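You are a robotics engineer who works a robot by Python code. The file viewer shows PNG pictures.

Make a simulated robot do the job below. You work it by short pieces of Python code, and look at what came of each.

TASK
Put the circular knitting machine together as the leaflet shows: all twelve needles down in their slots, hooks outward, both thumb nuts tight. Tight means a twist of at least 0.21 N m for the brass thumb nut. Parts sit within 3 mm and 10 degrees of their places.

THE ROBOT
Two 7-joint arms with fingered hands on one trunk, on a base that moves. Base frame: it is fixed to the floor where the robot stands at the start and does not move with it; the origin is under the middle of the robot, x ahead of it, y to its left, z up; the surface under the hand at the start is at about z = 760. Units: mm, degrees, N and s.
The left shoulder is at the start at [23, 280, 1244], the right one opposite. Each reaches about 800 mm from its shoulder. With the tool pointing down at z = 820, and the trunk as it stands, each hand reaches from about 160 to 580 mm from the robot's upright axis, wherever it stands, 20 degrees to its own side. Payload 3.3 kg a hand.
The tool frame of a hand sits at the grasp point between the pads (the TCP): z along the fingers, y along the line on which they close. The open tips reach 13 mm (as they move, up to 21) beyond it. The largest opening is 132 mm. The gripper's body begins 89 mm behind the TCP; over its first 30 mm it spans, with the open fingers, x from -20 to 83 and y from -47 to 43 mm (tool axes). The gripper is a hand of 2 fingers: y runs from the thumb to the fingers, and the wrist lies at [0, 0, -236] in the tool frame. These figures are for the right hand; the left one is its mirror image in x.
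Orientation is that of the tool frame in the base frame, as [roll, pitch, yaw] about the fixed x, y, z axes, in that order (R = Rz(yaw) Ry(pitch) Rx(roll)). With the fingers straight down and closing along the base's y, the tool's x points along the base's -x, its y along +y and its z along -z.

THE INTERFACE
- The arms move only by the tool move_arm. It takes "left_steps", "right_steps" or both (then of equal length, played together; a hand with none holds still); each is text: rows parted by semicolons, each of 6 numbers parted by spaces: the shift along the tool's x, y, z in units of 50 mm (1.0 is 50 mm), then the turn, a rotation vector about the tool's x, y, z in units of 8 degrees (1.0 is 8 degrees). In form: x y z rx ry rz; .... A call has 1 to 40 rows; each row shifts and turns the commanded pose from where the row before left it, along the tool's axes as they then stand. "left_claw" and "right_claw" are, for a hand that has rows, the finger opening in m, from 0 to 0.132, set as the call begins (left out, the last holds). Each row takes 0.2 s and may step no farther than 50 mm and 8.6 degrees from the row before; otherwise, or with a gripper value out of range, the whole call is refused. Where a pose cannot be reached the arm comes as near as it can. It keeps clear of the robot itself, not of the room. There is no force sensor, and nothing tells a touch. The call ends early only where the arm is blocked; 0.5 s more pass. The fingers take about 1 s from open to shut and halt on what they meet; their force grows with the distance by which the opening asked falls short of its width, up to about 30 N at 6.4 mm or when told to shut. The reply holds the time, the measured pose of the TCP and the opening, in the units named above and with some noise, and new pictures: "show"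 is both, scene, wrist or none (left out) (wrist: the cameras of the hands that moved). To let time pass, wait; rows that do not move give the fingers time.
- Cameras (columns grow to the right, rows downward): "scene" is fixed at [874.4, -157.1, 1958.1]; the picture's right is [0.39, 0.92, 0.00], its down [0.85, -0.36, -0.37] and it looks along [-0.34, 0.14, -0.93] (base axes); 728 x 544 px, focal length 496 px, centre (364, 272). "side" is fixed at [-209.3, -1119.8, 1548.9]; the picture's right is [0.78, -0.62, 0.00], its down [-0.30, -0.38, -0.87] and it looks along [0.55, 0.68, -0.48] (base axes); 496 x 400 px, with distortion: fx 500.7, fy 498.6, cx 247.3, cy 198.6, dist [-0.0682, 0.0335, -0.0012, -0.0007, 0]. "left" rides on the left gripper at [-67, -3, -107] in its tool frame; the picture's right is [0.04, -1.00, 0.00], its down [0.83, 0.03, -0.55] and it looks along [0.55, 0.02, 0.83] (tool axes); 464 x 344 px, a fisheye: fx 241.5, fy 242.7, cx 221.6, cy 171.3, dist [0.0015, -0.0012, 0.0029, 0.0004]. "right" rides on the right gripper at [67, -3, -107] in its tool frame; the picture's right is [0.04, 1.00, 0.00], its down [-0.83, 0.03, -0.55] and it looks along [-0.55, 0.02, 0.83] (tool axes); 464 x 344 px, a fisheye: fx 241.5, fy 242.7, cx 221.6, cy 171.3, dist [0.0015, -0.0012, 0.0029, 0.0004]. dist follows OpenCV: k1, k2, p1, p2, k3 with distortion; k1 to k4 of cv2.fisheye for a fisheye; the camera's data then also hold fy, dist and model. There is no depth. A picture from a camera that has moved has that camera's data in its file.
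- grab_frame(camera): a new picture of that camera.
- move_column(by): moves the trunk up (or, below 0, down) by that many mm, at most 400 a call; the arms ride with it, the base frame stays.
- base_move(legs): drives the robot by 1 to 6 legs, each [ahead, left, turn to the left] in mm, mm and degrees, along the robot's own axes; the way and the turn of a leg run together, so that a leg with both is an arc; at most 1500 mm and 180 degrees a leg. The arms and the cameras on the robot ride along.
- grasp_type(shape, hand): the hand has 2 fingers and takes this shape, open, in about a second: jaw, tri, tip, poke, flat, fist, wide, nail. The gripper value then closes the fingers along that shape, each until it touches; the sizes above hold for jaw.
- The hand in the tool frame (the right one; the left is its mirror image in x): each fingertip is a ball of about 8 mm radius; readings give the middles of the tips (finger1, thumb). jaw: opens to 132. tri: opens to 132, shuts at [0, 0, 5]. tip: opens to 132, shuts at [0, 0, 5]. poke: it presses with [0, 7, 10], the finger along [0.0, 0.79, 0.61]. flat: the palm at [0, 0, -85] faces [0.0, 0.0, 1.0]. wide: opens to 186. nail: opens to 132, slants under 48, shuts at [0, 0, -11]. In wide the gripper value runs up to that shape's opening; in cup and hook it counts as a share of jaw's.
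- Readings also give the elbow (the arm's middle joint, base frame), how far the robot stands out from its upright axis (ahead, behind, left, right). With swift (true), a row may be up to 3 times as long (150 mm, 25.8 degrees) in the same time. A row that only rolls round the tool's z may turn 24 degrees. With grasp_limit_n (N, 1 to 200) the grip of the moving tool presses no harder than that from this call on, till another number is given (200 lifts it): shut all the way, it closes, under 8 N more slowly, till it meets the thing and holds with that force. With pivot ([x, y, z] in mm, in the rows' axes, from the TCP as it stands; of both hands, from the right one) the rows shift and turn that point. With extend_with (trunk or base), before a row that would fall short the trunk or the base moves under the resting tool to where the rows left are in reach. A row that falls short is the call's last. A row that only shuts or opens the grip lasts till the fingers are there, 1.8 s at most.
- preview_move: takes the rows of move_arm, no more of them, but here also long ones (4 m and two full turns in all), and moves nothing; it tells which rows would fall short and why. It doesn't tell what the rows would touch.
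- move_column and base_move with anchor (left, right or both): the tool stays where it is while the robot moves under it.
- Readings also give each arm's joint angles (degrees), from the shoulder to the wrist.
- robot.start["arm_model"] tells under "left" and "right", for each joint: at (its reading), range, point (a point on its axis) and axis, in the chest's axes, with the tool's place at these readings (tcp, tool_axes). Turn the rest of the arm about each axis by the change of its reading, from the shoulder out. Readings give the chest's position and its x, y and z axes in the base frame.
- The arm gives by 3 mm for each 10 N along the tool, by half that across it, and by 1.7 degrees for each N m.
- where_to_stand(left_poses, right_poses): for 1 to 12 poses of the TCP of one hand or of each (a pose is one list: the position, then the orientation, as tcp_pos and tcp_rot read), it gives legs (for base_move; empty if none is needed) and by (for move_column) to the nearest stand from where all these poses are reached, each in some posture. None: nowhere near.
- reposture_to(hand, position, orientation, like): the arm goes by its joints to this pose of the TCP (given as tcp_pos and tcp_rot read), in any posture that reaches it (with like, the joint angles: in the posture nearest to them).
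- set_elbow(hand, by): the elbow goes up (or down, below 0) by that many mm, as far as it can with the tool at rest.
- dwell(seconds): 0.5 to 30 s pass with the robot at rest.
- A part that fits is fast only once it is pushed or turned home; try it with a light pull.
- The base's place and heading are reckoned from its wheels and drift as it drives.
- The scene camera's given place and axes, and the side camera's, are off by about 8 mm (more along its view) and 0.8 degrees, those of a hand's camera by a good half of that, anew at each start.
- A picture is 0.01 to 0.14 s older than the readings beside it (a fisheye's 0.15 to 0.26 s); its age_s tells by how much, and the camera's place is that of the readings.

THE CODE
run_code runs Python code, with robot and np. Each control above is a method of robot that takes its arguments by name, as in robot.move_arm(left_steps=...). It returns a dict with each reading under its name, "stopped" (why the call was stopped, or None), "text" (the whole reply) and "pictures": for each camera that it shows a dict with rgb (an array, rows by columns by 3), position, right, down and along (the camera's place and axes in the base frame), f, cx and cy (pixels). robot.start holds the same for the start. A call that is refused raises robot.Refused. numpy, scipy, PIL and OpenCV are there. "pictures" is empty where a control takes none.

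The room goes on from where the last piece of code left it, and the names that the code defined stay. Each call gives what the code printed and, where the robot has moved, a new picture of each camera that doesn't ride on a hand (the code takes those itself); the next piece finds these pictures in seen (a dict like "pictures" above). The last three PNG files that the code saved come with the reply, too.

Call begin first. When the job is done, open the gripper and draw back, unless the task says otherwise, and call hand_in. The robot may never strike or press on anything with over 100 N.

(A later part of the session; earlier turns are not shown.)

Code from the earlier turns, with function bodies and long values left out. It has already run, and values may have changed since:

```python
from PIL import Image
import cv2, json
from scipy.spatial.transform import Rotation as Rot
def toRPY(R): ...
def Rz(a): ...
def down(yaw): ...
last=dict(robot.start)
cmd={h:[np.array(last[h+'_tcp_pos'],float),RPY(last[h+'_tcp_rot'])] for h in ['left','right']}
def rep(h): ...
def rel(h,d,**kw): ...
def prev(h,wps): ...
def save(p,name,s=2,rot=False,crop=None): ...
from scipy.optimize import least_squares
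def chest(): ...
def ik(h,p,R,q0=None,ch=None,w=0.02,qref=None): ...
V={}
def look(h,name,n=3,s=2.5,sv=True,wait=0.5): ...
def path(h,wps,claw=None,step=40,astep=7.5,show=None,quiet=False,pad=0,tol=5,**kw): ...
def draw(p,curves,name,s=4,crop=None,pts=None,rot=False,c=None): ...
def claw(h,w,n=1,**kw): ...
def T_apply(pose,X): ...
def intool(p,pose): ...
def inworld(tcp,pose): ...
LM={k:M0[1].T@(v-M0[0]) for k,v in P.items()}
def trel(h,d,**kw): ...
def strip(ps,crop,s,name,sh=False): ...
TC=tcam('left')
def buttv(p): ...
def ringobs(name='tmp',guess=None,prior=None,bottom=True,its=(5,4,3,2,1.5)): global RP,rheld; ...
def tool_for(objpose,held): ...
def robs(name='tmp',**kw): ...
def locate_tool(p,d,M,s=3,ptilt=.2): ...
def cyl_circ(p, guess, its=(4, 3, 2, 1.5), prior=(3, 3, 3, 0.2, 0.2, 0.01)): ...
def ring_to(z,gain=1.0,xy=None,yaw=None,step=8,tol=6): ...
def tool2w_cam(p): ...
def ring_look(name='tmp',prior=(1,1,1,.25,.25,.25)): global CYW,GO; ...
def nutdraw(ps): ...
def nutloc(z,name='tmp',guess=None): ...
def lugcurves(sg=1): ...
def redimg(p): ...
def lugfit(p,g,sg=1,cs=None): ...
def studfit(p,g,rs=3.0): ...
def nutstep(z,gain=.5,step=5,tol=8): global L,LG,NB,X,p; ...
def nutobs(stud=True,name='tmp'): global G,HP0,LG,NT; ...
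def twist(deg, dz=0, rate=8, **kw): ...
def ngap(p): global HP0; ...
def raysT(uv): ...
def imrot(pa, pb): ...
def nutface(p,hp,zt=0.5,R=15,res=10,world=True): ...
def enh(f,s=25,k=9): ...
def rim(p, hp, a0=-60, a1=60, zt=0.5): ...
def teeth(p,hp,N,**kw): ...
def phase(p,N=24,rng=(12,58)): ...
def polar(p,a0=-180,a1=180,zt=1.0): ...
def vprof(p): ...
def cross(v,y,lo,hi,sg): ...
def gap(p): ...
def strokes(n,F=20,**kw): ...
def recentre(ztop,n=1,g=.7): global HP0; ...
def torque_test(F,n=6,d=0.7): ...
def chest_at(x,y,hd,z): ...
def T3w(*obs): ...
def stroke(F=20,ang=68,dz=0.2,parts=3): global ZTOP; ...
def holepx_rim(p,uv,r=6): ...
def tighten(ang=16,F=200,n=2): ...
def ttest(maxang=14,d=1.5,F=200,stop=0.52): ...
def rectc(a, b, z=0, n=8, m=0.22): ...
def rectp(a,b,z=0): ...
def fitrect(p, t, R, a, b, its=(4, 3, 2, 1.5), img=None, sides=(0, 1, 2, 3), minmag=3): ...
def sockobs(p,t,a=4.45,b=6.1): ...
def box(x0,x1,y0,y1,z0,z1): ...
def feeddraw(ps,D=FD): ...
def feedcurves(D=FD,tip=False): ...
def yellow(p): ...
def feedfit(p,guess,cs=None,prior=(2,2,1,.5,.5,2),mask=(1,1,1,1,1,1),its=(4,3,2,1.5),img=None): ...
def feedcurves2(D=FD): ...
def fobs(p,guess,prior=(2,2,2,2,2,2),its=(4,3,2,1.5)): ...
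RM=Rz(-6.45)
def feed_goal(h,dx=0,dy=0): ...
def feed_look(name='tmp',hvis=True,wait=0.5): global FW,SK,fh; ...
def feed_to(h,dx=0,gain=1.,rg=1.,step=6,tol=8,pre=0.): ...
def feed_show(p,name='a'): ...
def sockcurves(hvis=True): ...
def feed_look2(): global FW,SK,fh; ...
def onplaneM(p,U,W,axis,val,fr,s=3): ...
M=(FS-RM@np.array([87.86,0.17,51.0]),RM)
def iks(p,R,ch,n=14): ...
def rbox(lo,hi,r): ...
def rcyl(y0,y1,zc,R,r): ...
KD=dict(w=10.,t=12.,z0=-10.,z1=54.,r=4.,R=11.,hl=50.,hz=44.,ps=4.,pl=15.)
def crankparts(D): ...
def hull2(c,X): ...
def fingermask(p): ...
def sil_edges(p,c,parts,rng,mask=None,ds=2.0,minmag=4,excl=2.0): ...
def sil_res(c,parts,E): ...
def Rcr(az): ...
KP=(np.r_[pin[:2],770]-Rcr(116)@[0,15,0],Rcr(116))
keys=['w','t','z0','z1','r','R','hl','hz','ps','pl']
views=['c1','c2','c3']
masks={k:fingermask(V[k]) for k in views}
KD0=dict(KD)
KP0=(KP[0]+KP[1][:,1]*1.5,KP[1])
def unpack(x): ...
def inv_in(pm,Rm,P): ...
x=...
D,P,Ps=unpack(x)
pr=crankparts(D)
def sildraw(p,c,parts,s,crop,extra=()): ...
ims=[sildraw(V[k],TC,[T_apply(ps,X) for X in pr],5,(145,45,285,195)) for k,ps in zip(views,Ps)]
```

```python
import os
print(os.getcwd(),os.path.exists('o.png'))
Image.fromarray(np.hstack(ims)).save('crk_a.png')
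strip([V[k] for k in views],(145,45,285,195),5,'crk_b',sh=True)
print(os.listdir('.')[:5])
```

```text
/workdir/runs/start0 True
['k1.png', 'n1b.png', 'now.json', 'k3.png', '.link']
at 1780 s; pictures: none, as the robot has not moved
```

View /workdir/runs/start0/crk_a.png

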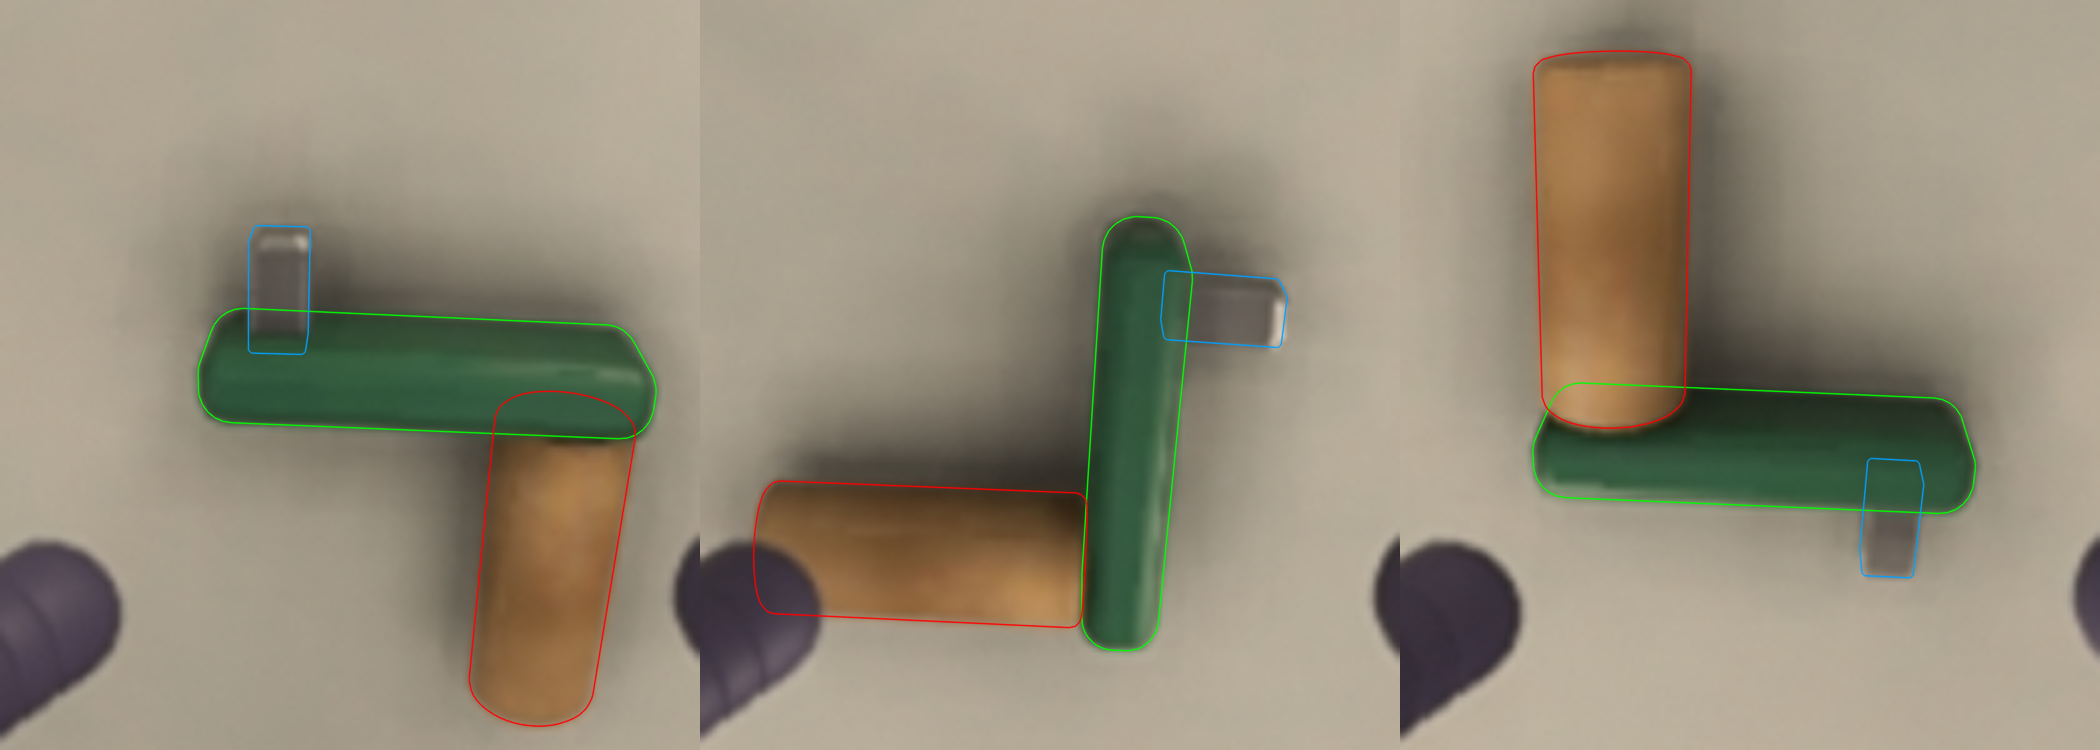

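View /workdir/runs/start0/crk_b.png

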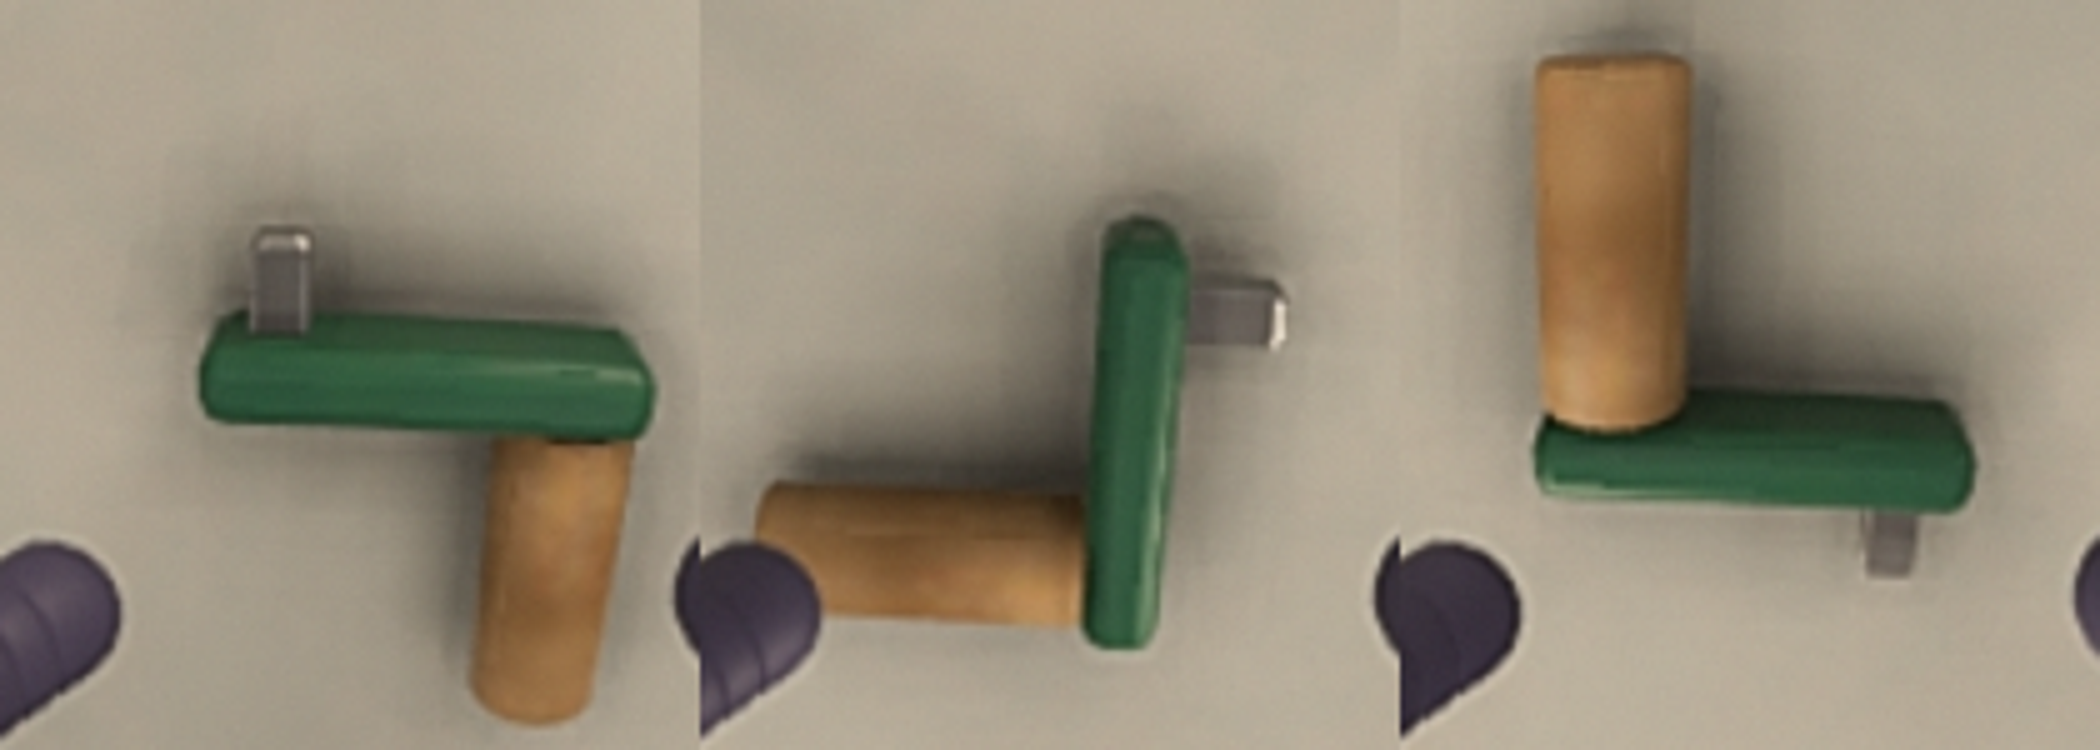

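```python
KD={k:float(v) for k,v in D.items()};KPw=P;KPR=crankparts(KD)
def crank_fit(p,pose,its=(4,2.5,1.5),prior=(3,3,3,3,3,3),mask=None,piv=np.array([0,-25.,42.]),parts=None):
    # pose in tool frame; increments about pivot in the crank's own axes
    parts=parts or KPR
    m=fingermask(p) if mask is None else mask
    def mk(x):
        R=pose[1]@Rot.from_rotvec(np.radians(x[3:])).as_matrix()
        return pose[0]+pose[1]@(piv+x[:3])-R@piv,R
    x=np.zeros(6)
    for rg in its:
        E=sil_edges(p,TC,[T_apply(mk(x),X) for X in parts],rg,m)
        s=least_squares(lambda x:np.r_[sil_res(TC,[T_apply(mk(x),X) for X in parts],E),x/np.array(prior)*.5],x,loss='cauchy',f_scale=.4);x=s.x
    return mk(x),x,float(np.median(np.abs(s.fun))),len(E)
def crank_show(p,ps,name,s=4,crop=(120,20,340,220),extra=()):
    Image.fromarray(sildraw(p,TC,[T_apply(ps,X) for X in KPR],s,crop,extra)).save(name+'.png')
az=np.degrees(np.arctan2(KPw[1][1,1],KPw[1][0,1]));print(az)
G=KPw[0]+KPw[1]@np.array([0,-25.5,KD['hz']]);print(G)
path('left',[(G+[0,0,4.5+28],down(az))],claw=42,step=15)
p=look('left','c4',sv=False)
ps,x,r,n=crank_fit(p,intool(p,KPw));print(x.round(2),r,n,T_apply(ps,np.array([[0,-25.5,KD['hz']]])),toRPY(ps[1]))
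crank_show(p,ps,'c4');print(last['left_fingertips'])
```

```text
114.63260151943366
[564.48 460.56 768.87]
left pos [566.  460.4 800.9] rot [-180.    -0.2  114.4] err [ 1.52 -0.16 -0.47] aerr [ 0.18  0.08 -0.23] open 35.6 q [ 69.  42. -86.  51. -71.  -6. 129.] t 1780.7
[-0.43  0.1   0.2  -0.02  0.03  0.21] 0.1442244317637673 144 [[ 1.08 -1.13 31.6 ]] [ -2.29 -89.39 -87.96]
[[-0.5, 29.3, 5.1], [-0.8, -29.3, 5.7]]
at 1781 s; pictures: scene, side, c4.png
```

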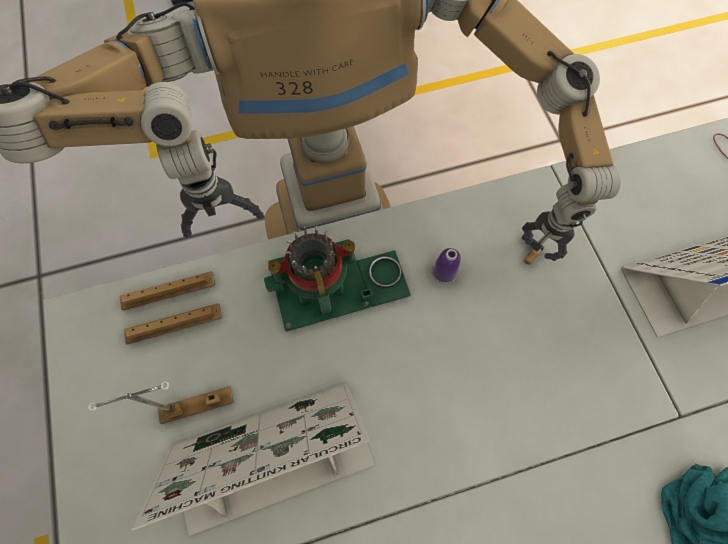

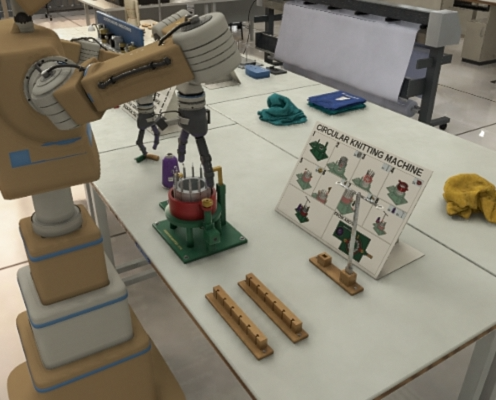

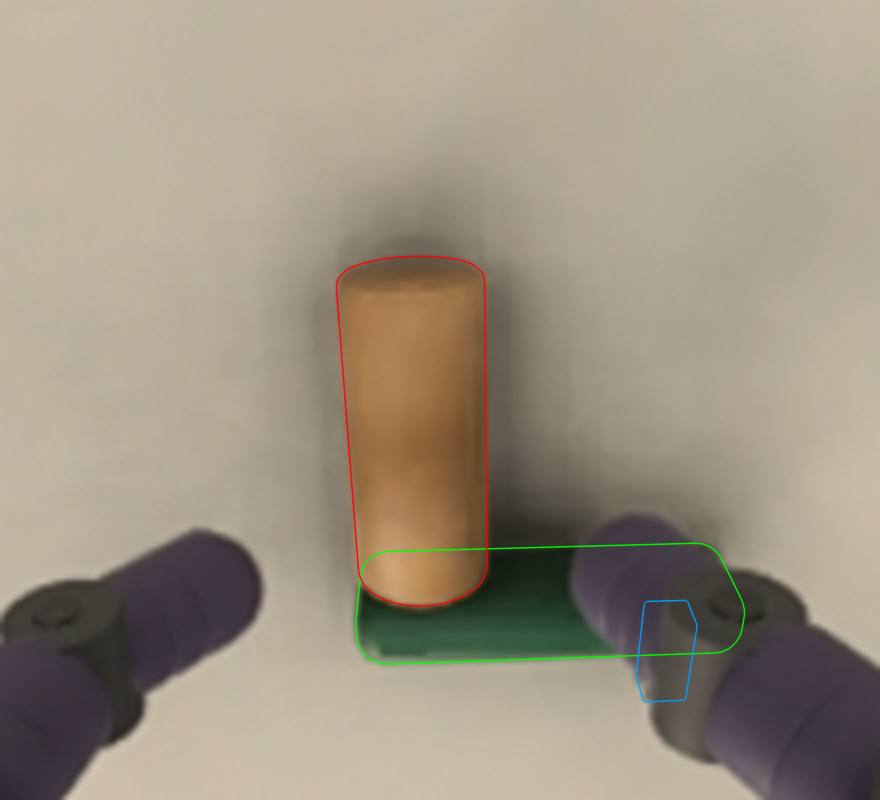

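```python
g=T_apply(ps,np.array([[0,-25.5,KD['hz']]]))[0]
pc,Rc=cmd['left']
path('left',[(pc+Rc@(g-np.array([-0.6,0,5.0+6])),Rc)],claw=36,step=8)
p=look('left','c5',sv=False)
ps,x,r,n=crank_fit(p,intool(p,KPw));print(x.round(2),r,n,T_apply(ps,np.array([[0,-25.5,KD['hz']]])),toRPY(ps[1]))
crank_show(p,ps,'c5');print(last['left_fingertips'])
```

```text
left pos [562.2 461.5 778.7] rot [-180.    -0.2  114.4] err [-0.56 -0.12 -2.07] aerr [ 0.18  0.08 -0.23] open 36.3 q [ 66.  40. -87.  47. -68.  -5. 127.] t 1782.2
[-0.08  0.9  -0.77 -0.13  0.1  -0.03] 0.1956297400758018 166 [[-0.86  0.72 10.05]] [  17.98  -89.28 -108.35]
[[-0.2, 25.7, 5.0], [-0.4, -26.7, 4.5]]
at 1783 s; pictures: scene, side, c5.png
```

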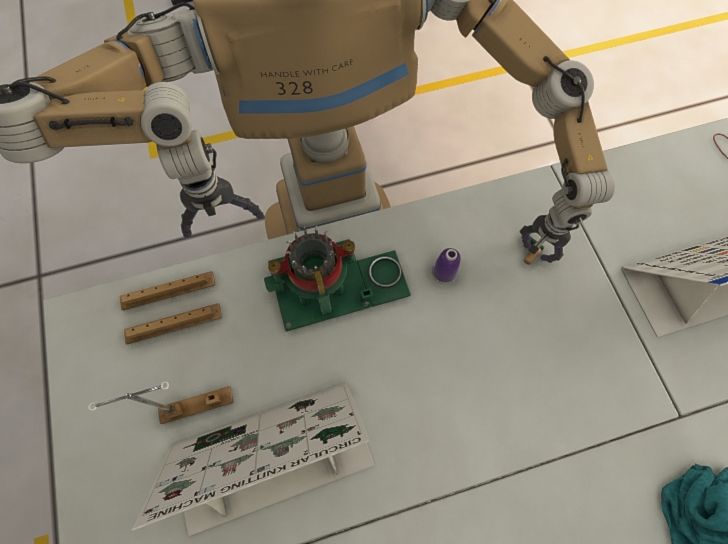

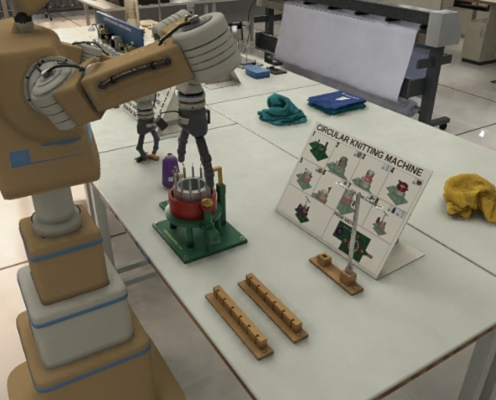

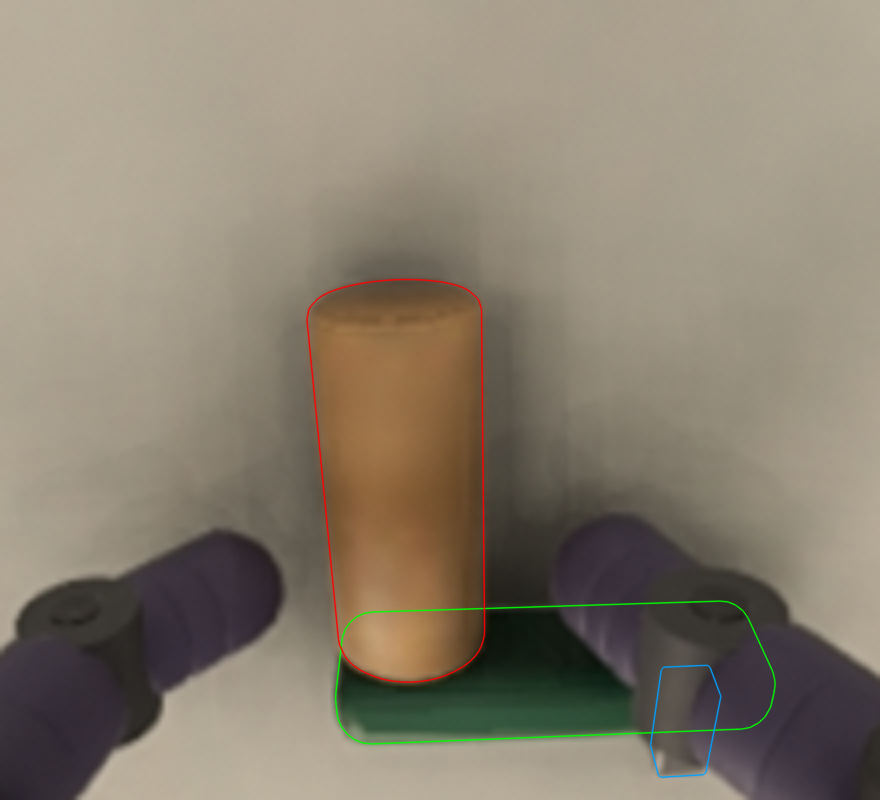

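```python
rel('left',[0,0,60],claw=40,step=20)
def Rgrip(t):
    t=np.radians(t);z=np.array([np.cos(t),np.sin(t),0]);x=np.array([np.sin(t),-np.cos(t),0]);return np.c_[x,np.cross(z,x),z]
print(toRPY(KPw[1]@Rgrip(45)),toRPY(RM@Rgrip(45)))
print([ (j['range']) for j in robot.start['arm_model']['left']['joints']] if 'joints' in robot.start['arm_model']['left'] else robot.start['arm_model']['left'])
```

```text
left pos [562.3 460.9 839.8] rot [179.9   0.  114.4] err [-0.46 -0.72 -0.97] aerr [ 0.04 -0.09 -0.23] open 40.2 q [ 72.  46. -83.  59. -77.  -8. 133.] t 1783.7
[179.32  45.01 -65.85] [-90.     0.   -51.45]
{'at': [127.81, -9.51, -98.27, 77.92, -83.76, 38.5, -93.11], 'range': [[-66.0, 170.0], [-23.0, 147.0], [-147.0, 147.0], [2.0, 144.0], [-84.0, 84.0], [-115.0, 115.0], [-172.0, 172.0]], 'point': [[15.1, 215.6, 0.7], [15.1, 281.7, 0.6], [83.0, 267.3, 53.7], [240.2, 206.1, 171.6], [286.3, 11.5, 173.6], [331.5, 13.8, 119.2], [332.7, 13.7, 64.2]], 'axis': [[0.0, -1.0, 0.0012], [-0.6162, 0.0009, 0.7876], [-0.7768, 0.1645, -0.6079], [0.6285, 0.1409, -0.765], [-0.768, -0.0435, -0.639], [-0.0543, 0.9985, -0.0027], [-0.0213, 0.0015, 0.9998]], 'slides': [False, False, False, False, False, False, False], 'tcp': [336.5, 13.5, -117.1], 'tool_axes': [[-0.9998, -0.0001, -0.0213], [0.0, 1.0, -0.0015], [0.0213, -0.0015, -0.9998]]}
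at 1784 s; pictures: scene, side
```

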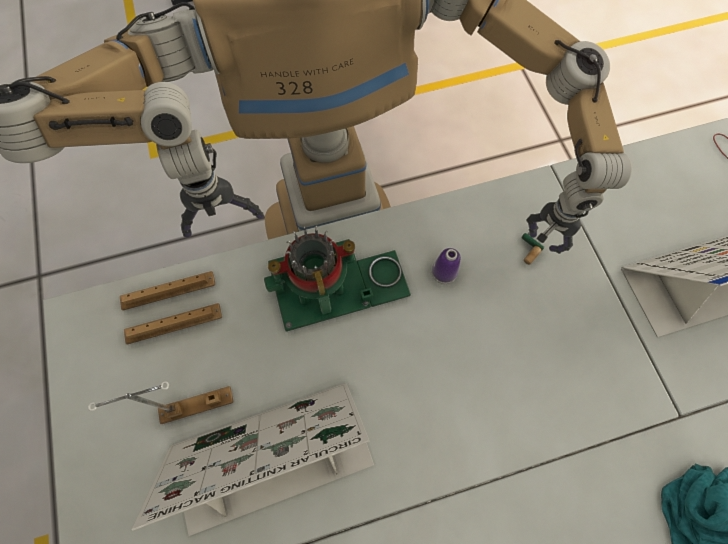

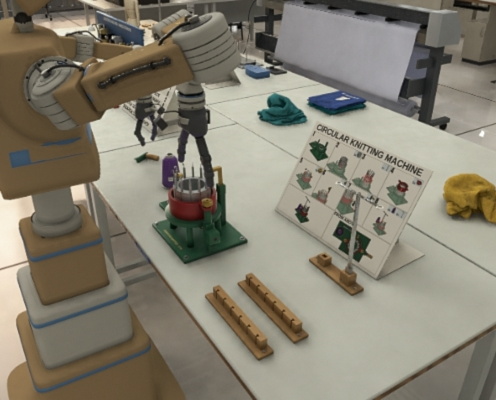

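```python
c0,A0=chest(); b0=np.array(last['robot x, y, heading']);print(c0,b0)
tg=45
held_c=(np.array([0,0,4.8])-Rgrip(tg).T@np.array([0,-27.5,KD['hz']]),Rgrip(tg).T)
pp_,Rp_=tool_for(KPw,held_c)
SK=(T_apply(M,np.array([LM['ks']]))[0],M[1])
pi_,Ri_=tool_for(SK,held_c);print(pp_,pi_)
print('pick')
for st in [(81,68.6,-7,1257),(130,100,-7,1220),(130,20,-7,1240),(120,100,10,1230),(130,200,-7,1230)]:
    print(st,[q.round(0).tolist() for q in iks(pp_,Rp_,chest_at(*st),n=10)])
print('insert')
for st in [(-200,-500,-6.5,1260),(-150,-600,-6.5,1260),(-200,-650,-6.5,1260),(-150,-700,20,1260),(-200,-600,20,1260),(-100,-500,-6.5,1260),(-200,-400,-30,1260),(-100,-400,-30,1260)]:
    print(st,[q.round(0).tolist() for q in iks(pi_,Ri_,chest_at(*st),n=10)])
```

```text
[  90.2   67.4 1263.1] [82.9 64.  -6.8]
[566.76 455.67 772.26] [ 391.31 -241.16  861.78]
pick
(81, 68.6, -7, 1257) []
(130, 100, -7, 1220) [[57.0, -8.0, 147.0, 4.0, -52.0, 85.0, -1.0], [72.0, -10.0, 127.0, 29.0, 47.0, 68.0, 84.0], [53.0, 7.0, -25.0, 21.0, -52.0, -104.0, -90.0]]
(130, 20, -7, 1240) [[49.0, 16.0, -30.0, 25.0, -44.0, -96.0, -103.0], [68.0, -2.0, 125.0, 29.0, 40.0, 61.0, 74.0]]
(120, 100, 10, 1230) []
(130, 200, -7, 1230) []
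insert
(-200, -500, -6.5, 1260) [[37.0, -23.0, 49.0, 24.0, 12.0, 59.0, 149.0], [38.0, -19.0, 65.0, 16.0, -21.0, 62.0, 120.0], [50.0, -3.0, -122.0, 26.0, 4.0, -86.0, -45.0]]
(-150, -600, -6.5, 1260) [[14.0, -23.0, 30.0, 63.0, 19.0, 33.0, 163.0], [34.0, 10.0, -106.0, 29.0, 80.0, -66.0, -111.0], [55.0, 16.0, -118.0, 56.0, -46.0, -100.0, 5.0]]
(-200, -650, -6.5, 1260) [[40.0, 16.0, -110.0, 27.0, 54.0, -67.0, -86.0], [39.0, -13.0, 101.0, 32.0, -50.0, 25.0, 99.0], [59.0, 18.0, -131.0, 47.0, -21.0, -85.0, -12.0], [31.0, -4.0, -4.0, 24.0, 56.0, 23.0, -152.0]]
(-150, -700, 20, 1260) []
(-200, -600, 20, 1260) []
(-100, -500, -6.5, 1260) [[15.0, -20.0, -15.0, 41.0, 74.0, 24.0, -158.0]]
(-200, -400, -30, 1260) [[45.0, 17.0, -94.0, 54.0, -29.0, -115.0, -18.0], [34.0, -17.0, 104.0, 18.0, -71.0, 56.0, 78.0], [37.0, -20.0, 38.0, 22.0, 70.0, 53.0, -159.0]]
(-100, -400, -30, 1260) []
at 1784 s; pictures: none, as the robot has not moved
```

```python
claw('left',19,3)
p=look('left','fm',sv=False)
def Rg2(t,cam_pin):
    t=np.radians(t);z=np.array([np.cos(t),np.sin(t),0]);x=np.array([np.sin(t),-np.cos(t),0])*(1 if cam_pin else -1);return np.c_[x,np.cross(z,x),z]
def heldfor(t,cp,gy):
    R=Rg2(t,cp);return (np.array([0,0,4.8])-R.T@np.array([0,gy,KD['hz']]),R.T)
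ims=[]
for t,cp,gy in [(0,0,-38),(0,0,-52),(-20,0,-45),(20,1,-27),(30,1,-30),(45,1,-28)]:
    h=heldfor(t,cp,gy)
    sq=np.array([[-4.25,13.75,-4.25],[4.25,13.75,-4.25],[4.25,13.75,4.25],[-4.25,13.75,4.25],[-4.25,13.75,-4.25]])
    ims.append(sildraw(p,TC,[T_apply(h,X) for X in KPR],2.5,(100,70,350,290),extra=[(T_apply(h,sq),(255,255,0))]))
Image.fromarray(np.vstack([np.hstack(ims[:3]),np.hstack(ims[3:])])).save('o.png')
```

```text
open 18.8 [[0.3, 16.3, 4.7], [0.1, -17.9, 4.5]]
at 1786 s; pictures: scene, side, o.png
```

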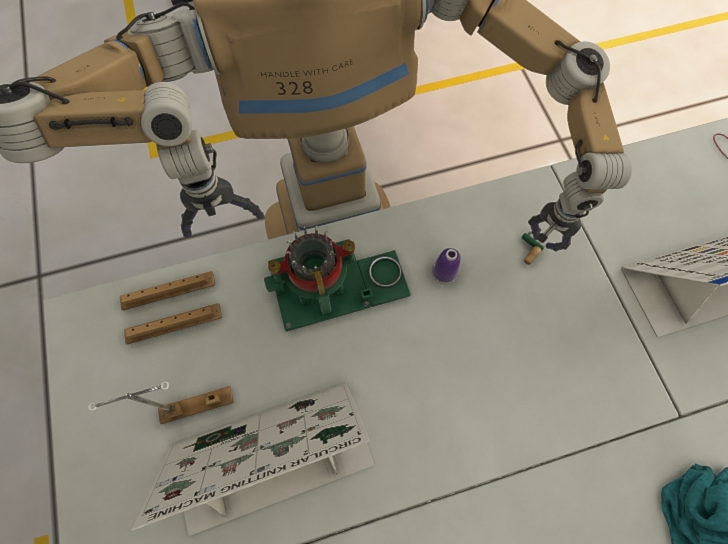

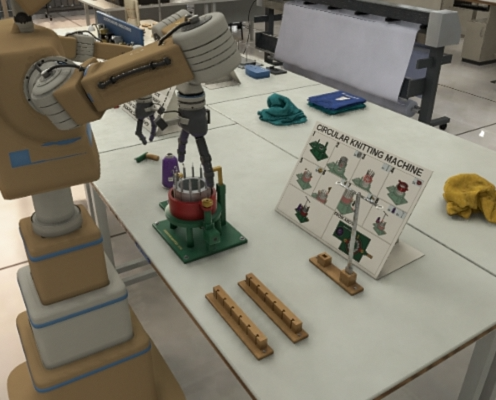

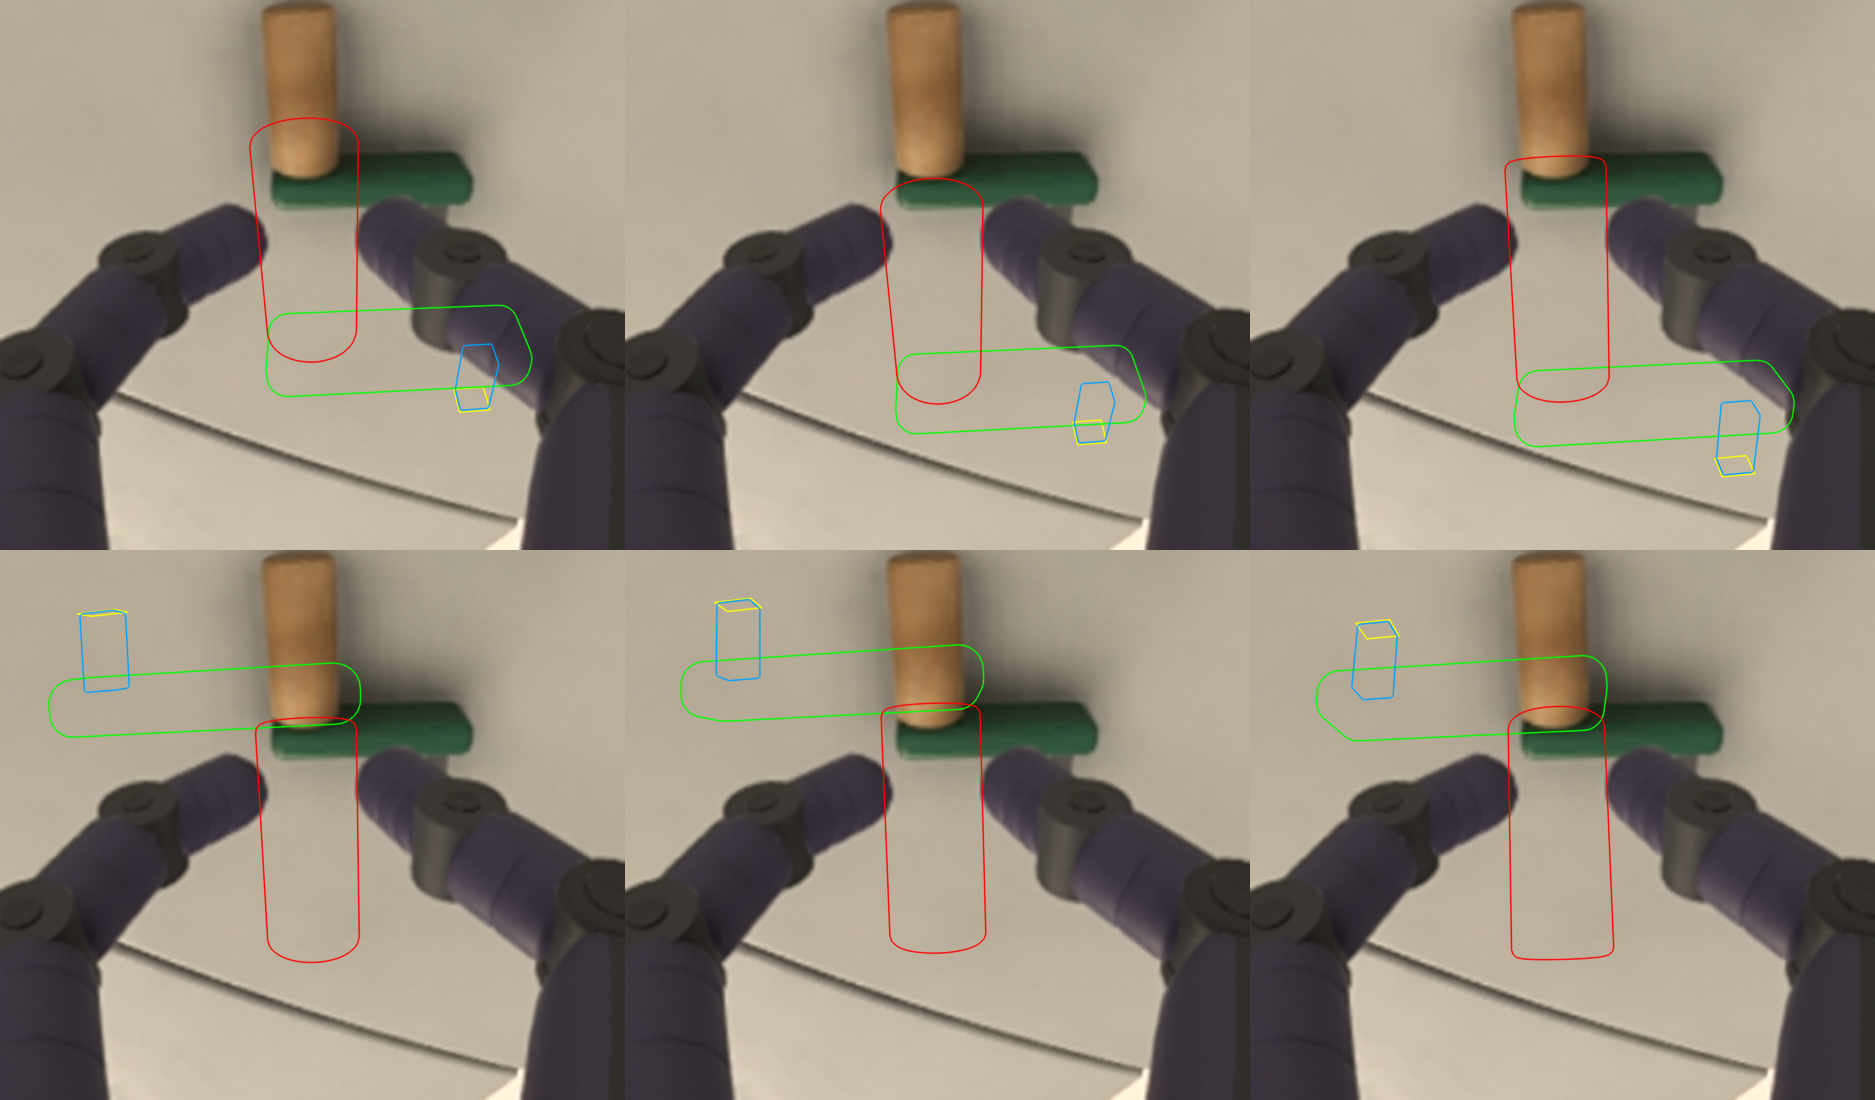

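```python
held_c=heldfor(-8,0,-31)
claw('left',40,2)
p=look('left','c6',sv=False)
ps,x,r,n=crank_fit(p,intool(p,KPw),prior=(3,3,3,1,1,1));print(x.round(2),r,n);KPw1=inworld(p['tcp'],ps);print(KPw1[0])
pg,Rg=tool_for((KPw[0],KPw[1]),held_c);print(pg,toRPY(Rg))
path('left',[(pg+[0,0,30],Rg),(pg+[0,0,5],Rg)],claw=36,step=12)
p=look('left','c7',sv=False)
ps,x,r,n=crank_fit(p,intool(p,KPw),prior=(3,3,3,1,1,1));print(x.round(2),r,n,T_apply(ps,np.array([[0,-31,KD['hz']]])),inworld(p['tcp'],ps)[0])
crank_show(p,ps,'c7',crop=(110,50,340,270));print(last['left_fingertips'])
```

```text
open 39.7 [[0.0, 27.5, 4.8], [0.5, -28.3, 5.2]]  
[ 0.28  0.94 -0.59 -0.35  0.62  0.23] 0.12385679582507692 138
[514.29 466.34 769.51]
[566.54 456.18 773.62] [-179.52    7.99  114.7 ]
left pos [566.5 456.3 777.9] rot [-179.3    7.8  114.6] err [-0.04  0.12 -0.72] aerr [ 0.08  0.27 -0.13] open 36.0 q [ 63.  44. -82.  47. -64.   0. 122.] t 1789.0
[-1.81  0.09 -1.05  0.01 -1.07 -0.6 ] 0.15796699659882663 168 [[ 0.44 -1.06  7.36]] [514.27 465.69 770.  ]
[[-0.2, 25.7, 5.0], [0.2, -26.3, 3.9]]
at 1790 s; pictures: scene, side, c7.png
```

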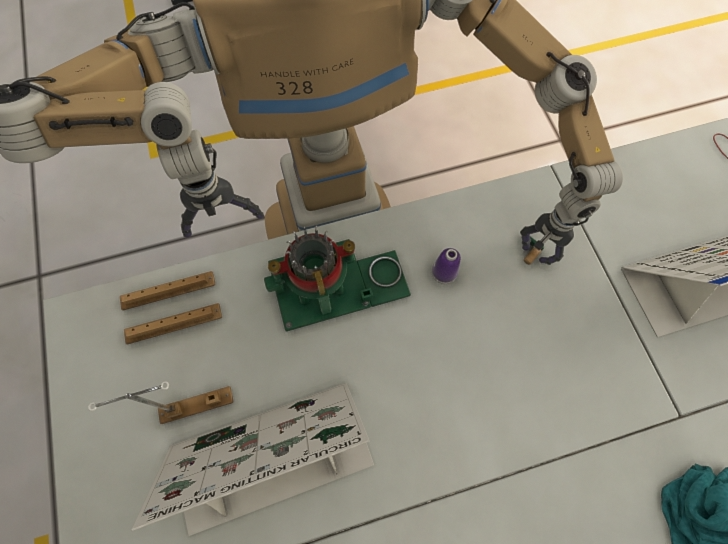

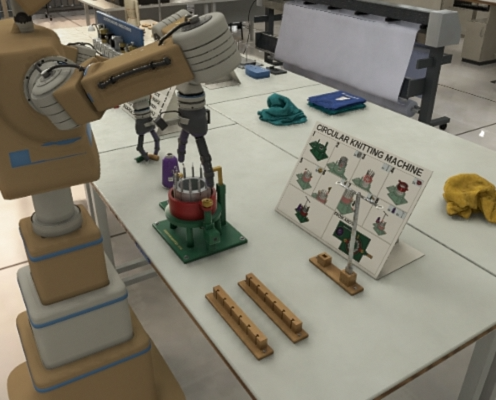

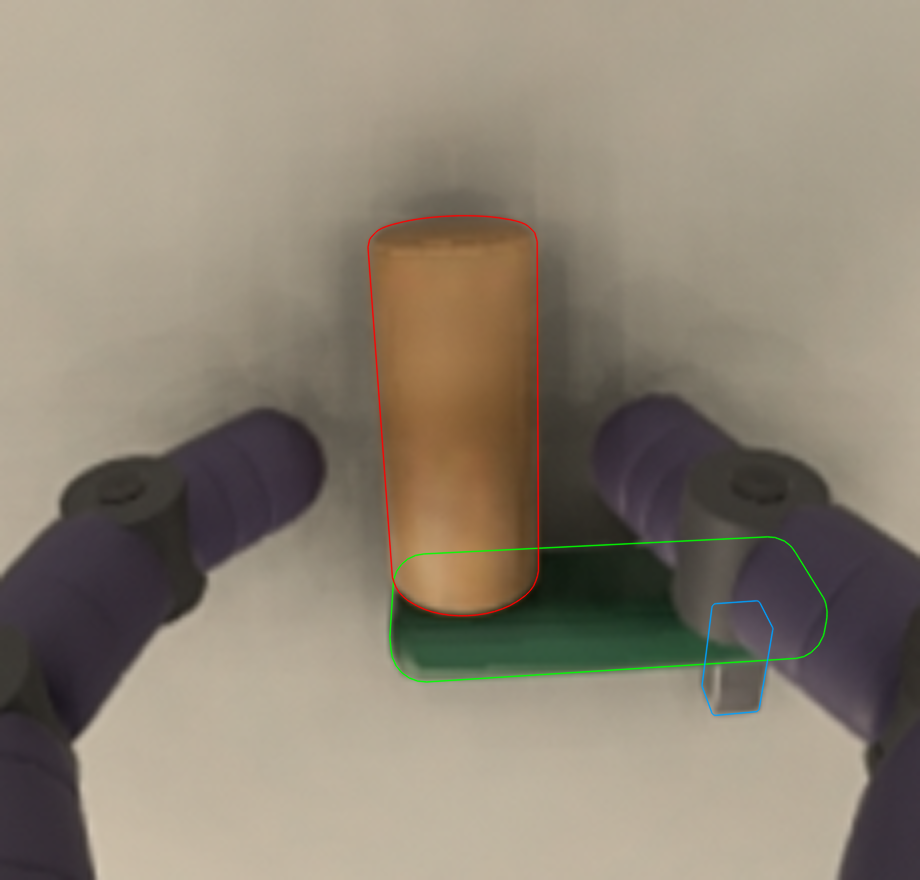

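```python
trel('left',[0,-0.6,3.6])
claw('left',26,2)
claw('left',0,1,grasp_limit_n=5)
claw('left',0,2,grasp_limit_n=200)
p=look('left','c8',sv=False)
ps,x,r,n=crank_fit(p,intool(p,KPw),prior=(3,3,3,1,1,1));print(x.round(2),r,n,T_apply(ps,np.array([[0,-31,KD['hz']]])),inworld(p['tcp'],ps)[0])
crank_show(p,ps,'c8',crop=(110,50,340,270));print(last['left_fingertips']);rep('left');KH=ps
```

```text
left pos [567.7 455.3 775.2] rot [-179.6    7.8  114.6] err [ 1.53 -0.17  0.14] aerr [ 0.21  0.   -0.09] open 35.9 q [ 63.  44. -82.  47. -64.   0. 122.] t 1790.2
open 26.4 [[0.1, 22.9, 4.9], [-0.4, -23.2, 5.6]]  
open 17.8 [[0.2, 17.0, 5.6], [-0.3, -16.7, 3.9]]  
open 17.1 [[0.0, 15.7, 5.2], [0.4, -14.3, 3.8]]  
[-0.71  0.57 -1.34 -0.36  0.79 -0.73] 0.26139143050332336 143 [[1.92 0.28 4.02]] [513.76 465.69 770.21]
[[0.0, 15.7, 5.2], [0.4, -14.3, 3.8]]
left pos [565.7 454.2 773.9] rot [-179.5    7.8  114.6] err [-0.47 -1.27 -1.16] aerr [ 0.17  0.09 -0.1 ] open 17.3 q [ 63.  44. -82.  47. -64.   0. 122.] t 1793.9
at 1794 s; pictures: scene, side, c8.png
```

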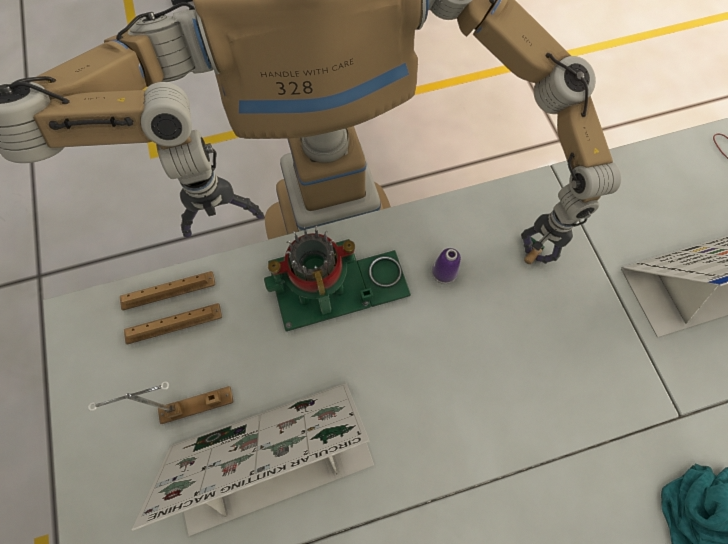

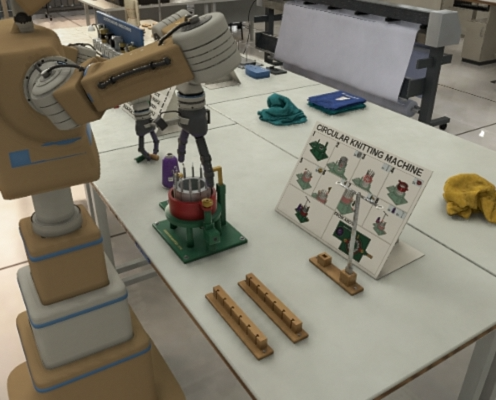

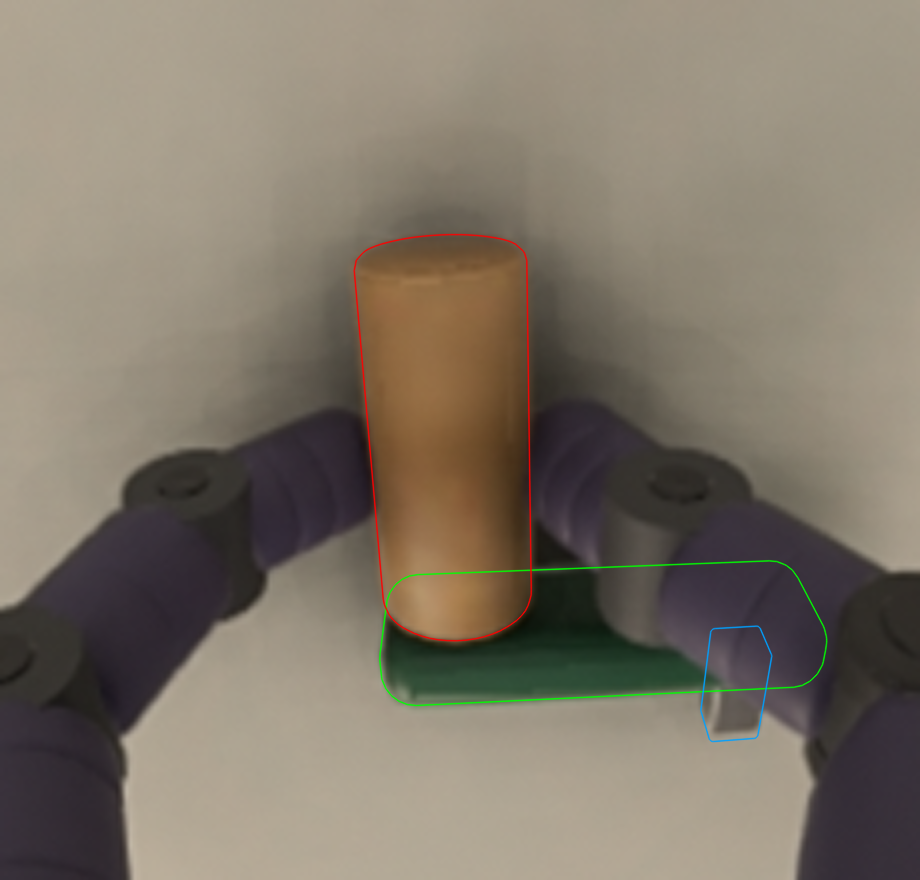

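```python
pc,Rc=cmd['left']
Rh=lambda yaw: Rz(yaw)@KH[1].T   # tool orientation that holds the crank upright at this machine yaw
print(toRPY(Rh(24.6)),toRPY(Rh(-6.45)))
def slerpR(Ra,Rb,s): return Rot.from_rotvec(Rot.from_matrix(Rb@Ra.T).as_rotvec()*s).as_matrix()@Ra
wps=[(pc+[0,0,15],Rc),(pc+[0,0,70],Rc),(np.array([590,440,900.]),slerpR(Rc,Rh(10),.5)),(np.array([620,400,960.]),Rh(10))]
prev('left',wps)
q=np.array(last['left_joint angles'])
for w in wps:
    q,e=ik('left',w[0],w[1],q0=q,qref=q,w=0.005);print(q.round(0),round(e,2))
for st in [(-200,-500,-6.5,1260),(-150,-545,-6.5,1260),(-200,-450,-6.5,1260),(-250,-450,-6.5,1260),(-200,-560,-6.5,1260),(-200,-500,-6.5,1200)]:
    pi_,Ri_=tool_for(SK,KH);qq,e=ik('left',pi_,Ri_,q0=q,ch=chest_at(*st));print(st,qq.round(0),round(e,2))
print(pi_)
```

```text
[ 89.3   -0.55 107.52] [89.3  -0.55 76.47]
every row is in reach
left fingertips at the last pose, as now bent (base frame): [[625.0, 399.0, 975.0], [624.0, 400.0, 944.0]]
[ 64.  44. -82.  49. -66.  -0. 123.] 0.0
[ 69.  50. -79.  60. -74.  -2. 129.] 0.0
[ 54.  72. -86. 113. -17. -48. 119.] 0.0
[ 25.  49. -84.  95.  75. -24.  44.] 0.0
(-200, -500, -6.5, 1260) [ 13.  24. -39.  60.  29.  19.  39.] 0.0
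(-150, -545, -6.5, 1260) [  2.  31. -34.  71.  29.  20.  39.] 0.0
(-200, -450, -6.5, 1260) [ 15.  19. -43.  60.  33.  15.  36.] 0.0
(-250, -450, -6.5, 1260) [ 25.  12. -38.  42.  26.  23.  36.] 0.0
(-200, -560, -6.5, 1260) [ 12.  29. -34.  57.  25.  24.  43.] 0.0
(-200, -500, -6.5, 1200) [ 10.  32. -38.  80.  27.   5.  37.] 0.0
[ 390.32 -242.58  861.44]
at 1794 s; pictures: scene, side
```

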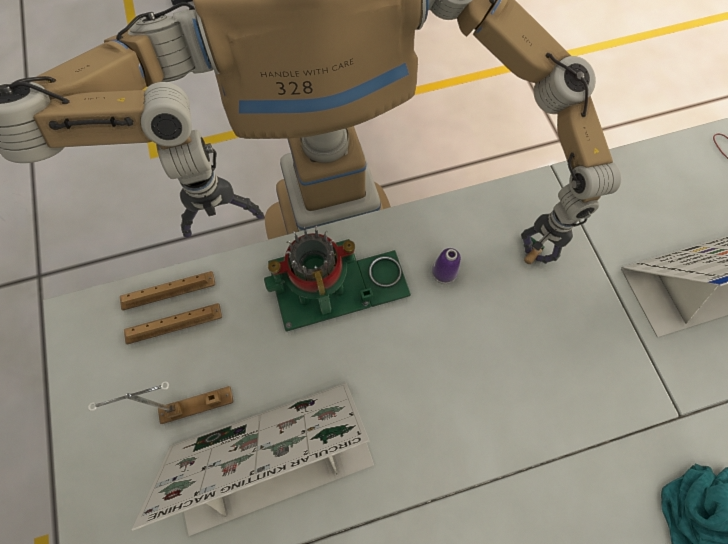

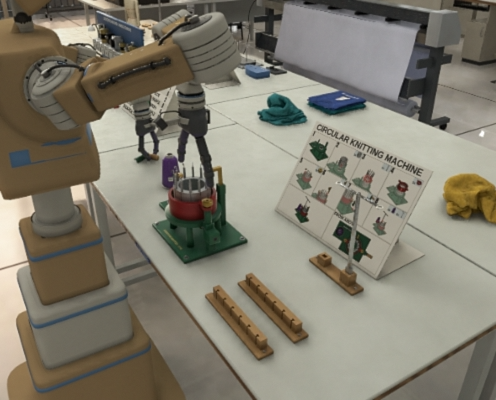

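```python
path('left',wps[:1],step=5,quiet=True)
p=look('left','c9',n=1,sv=False,wait=0)
ps,x,r,n=crank_fit(p,KH,its=(8,4,2,1.5),prior=(1,1,1,8,3,3));print(x.round(2),r,n)
crank_show(p,ps,'c9',crop=(110,50,340,270))
if abs(x[3])<4 and abs(x[4])<3:
    path('left',wps[1:],step=25,astep=7)
    p=look('left','c10',sv=False)
    ps,x,r,n=crank_fit(p,KH,its=(8,4,2,1.5),prior=(1,1,1,8,3,3));print(x.round(2),r,n)
    crank_show(p,ps,'c10',crop=(110,50,340,270))
```

```text
[ 0.4   0.15 -0.06 -0.33  0.42 -1.05] 0.25164172193441914 134
left pos [618.7 399.1 958.8] rot [89.4 -0.8 92.8] err [-1.3 -0.9 -1.2] aerr [ 0.24  0.11 -0.12] open 17.0 q [ 27.  50. -90.  95.  78. -25.  45.] t 1798.8
[ 0.05 -0.05  0.06 -2.4   2.14 -1.1 ] 0.31430293129836784 110
at 1799 s; pictures: scene, side, c9.png, c10.png
```

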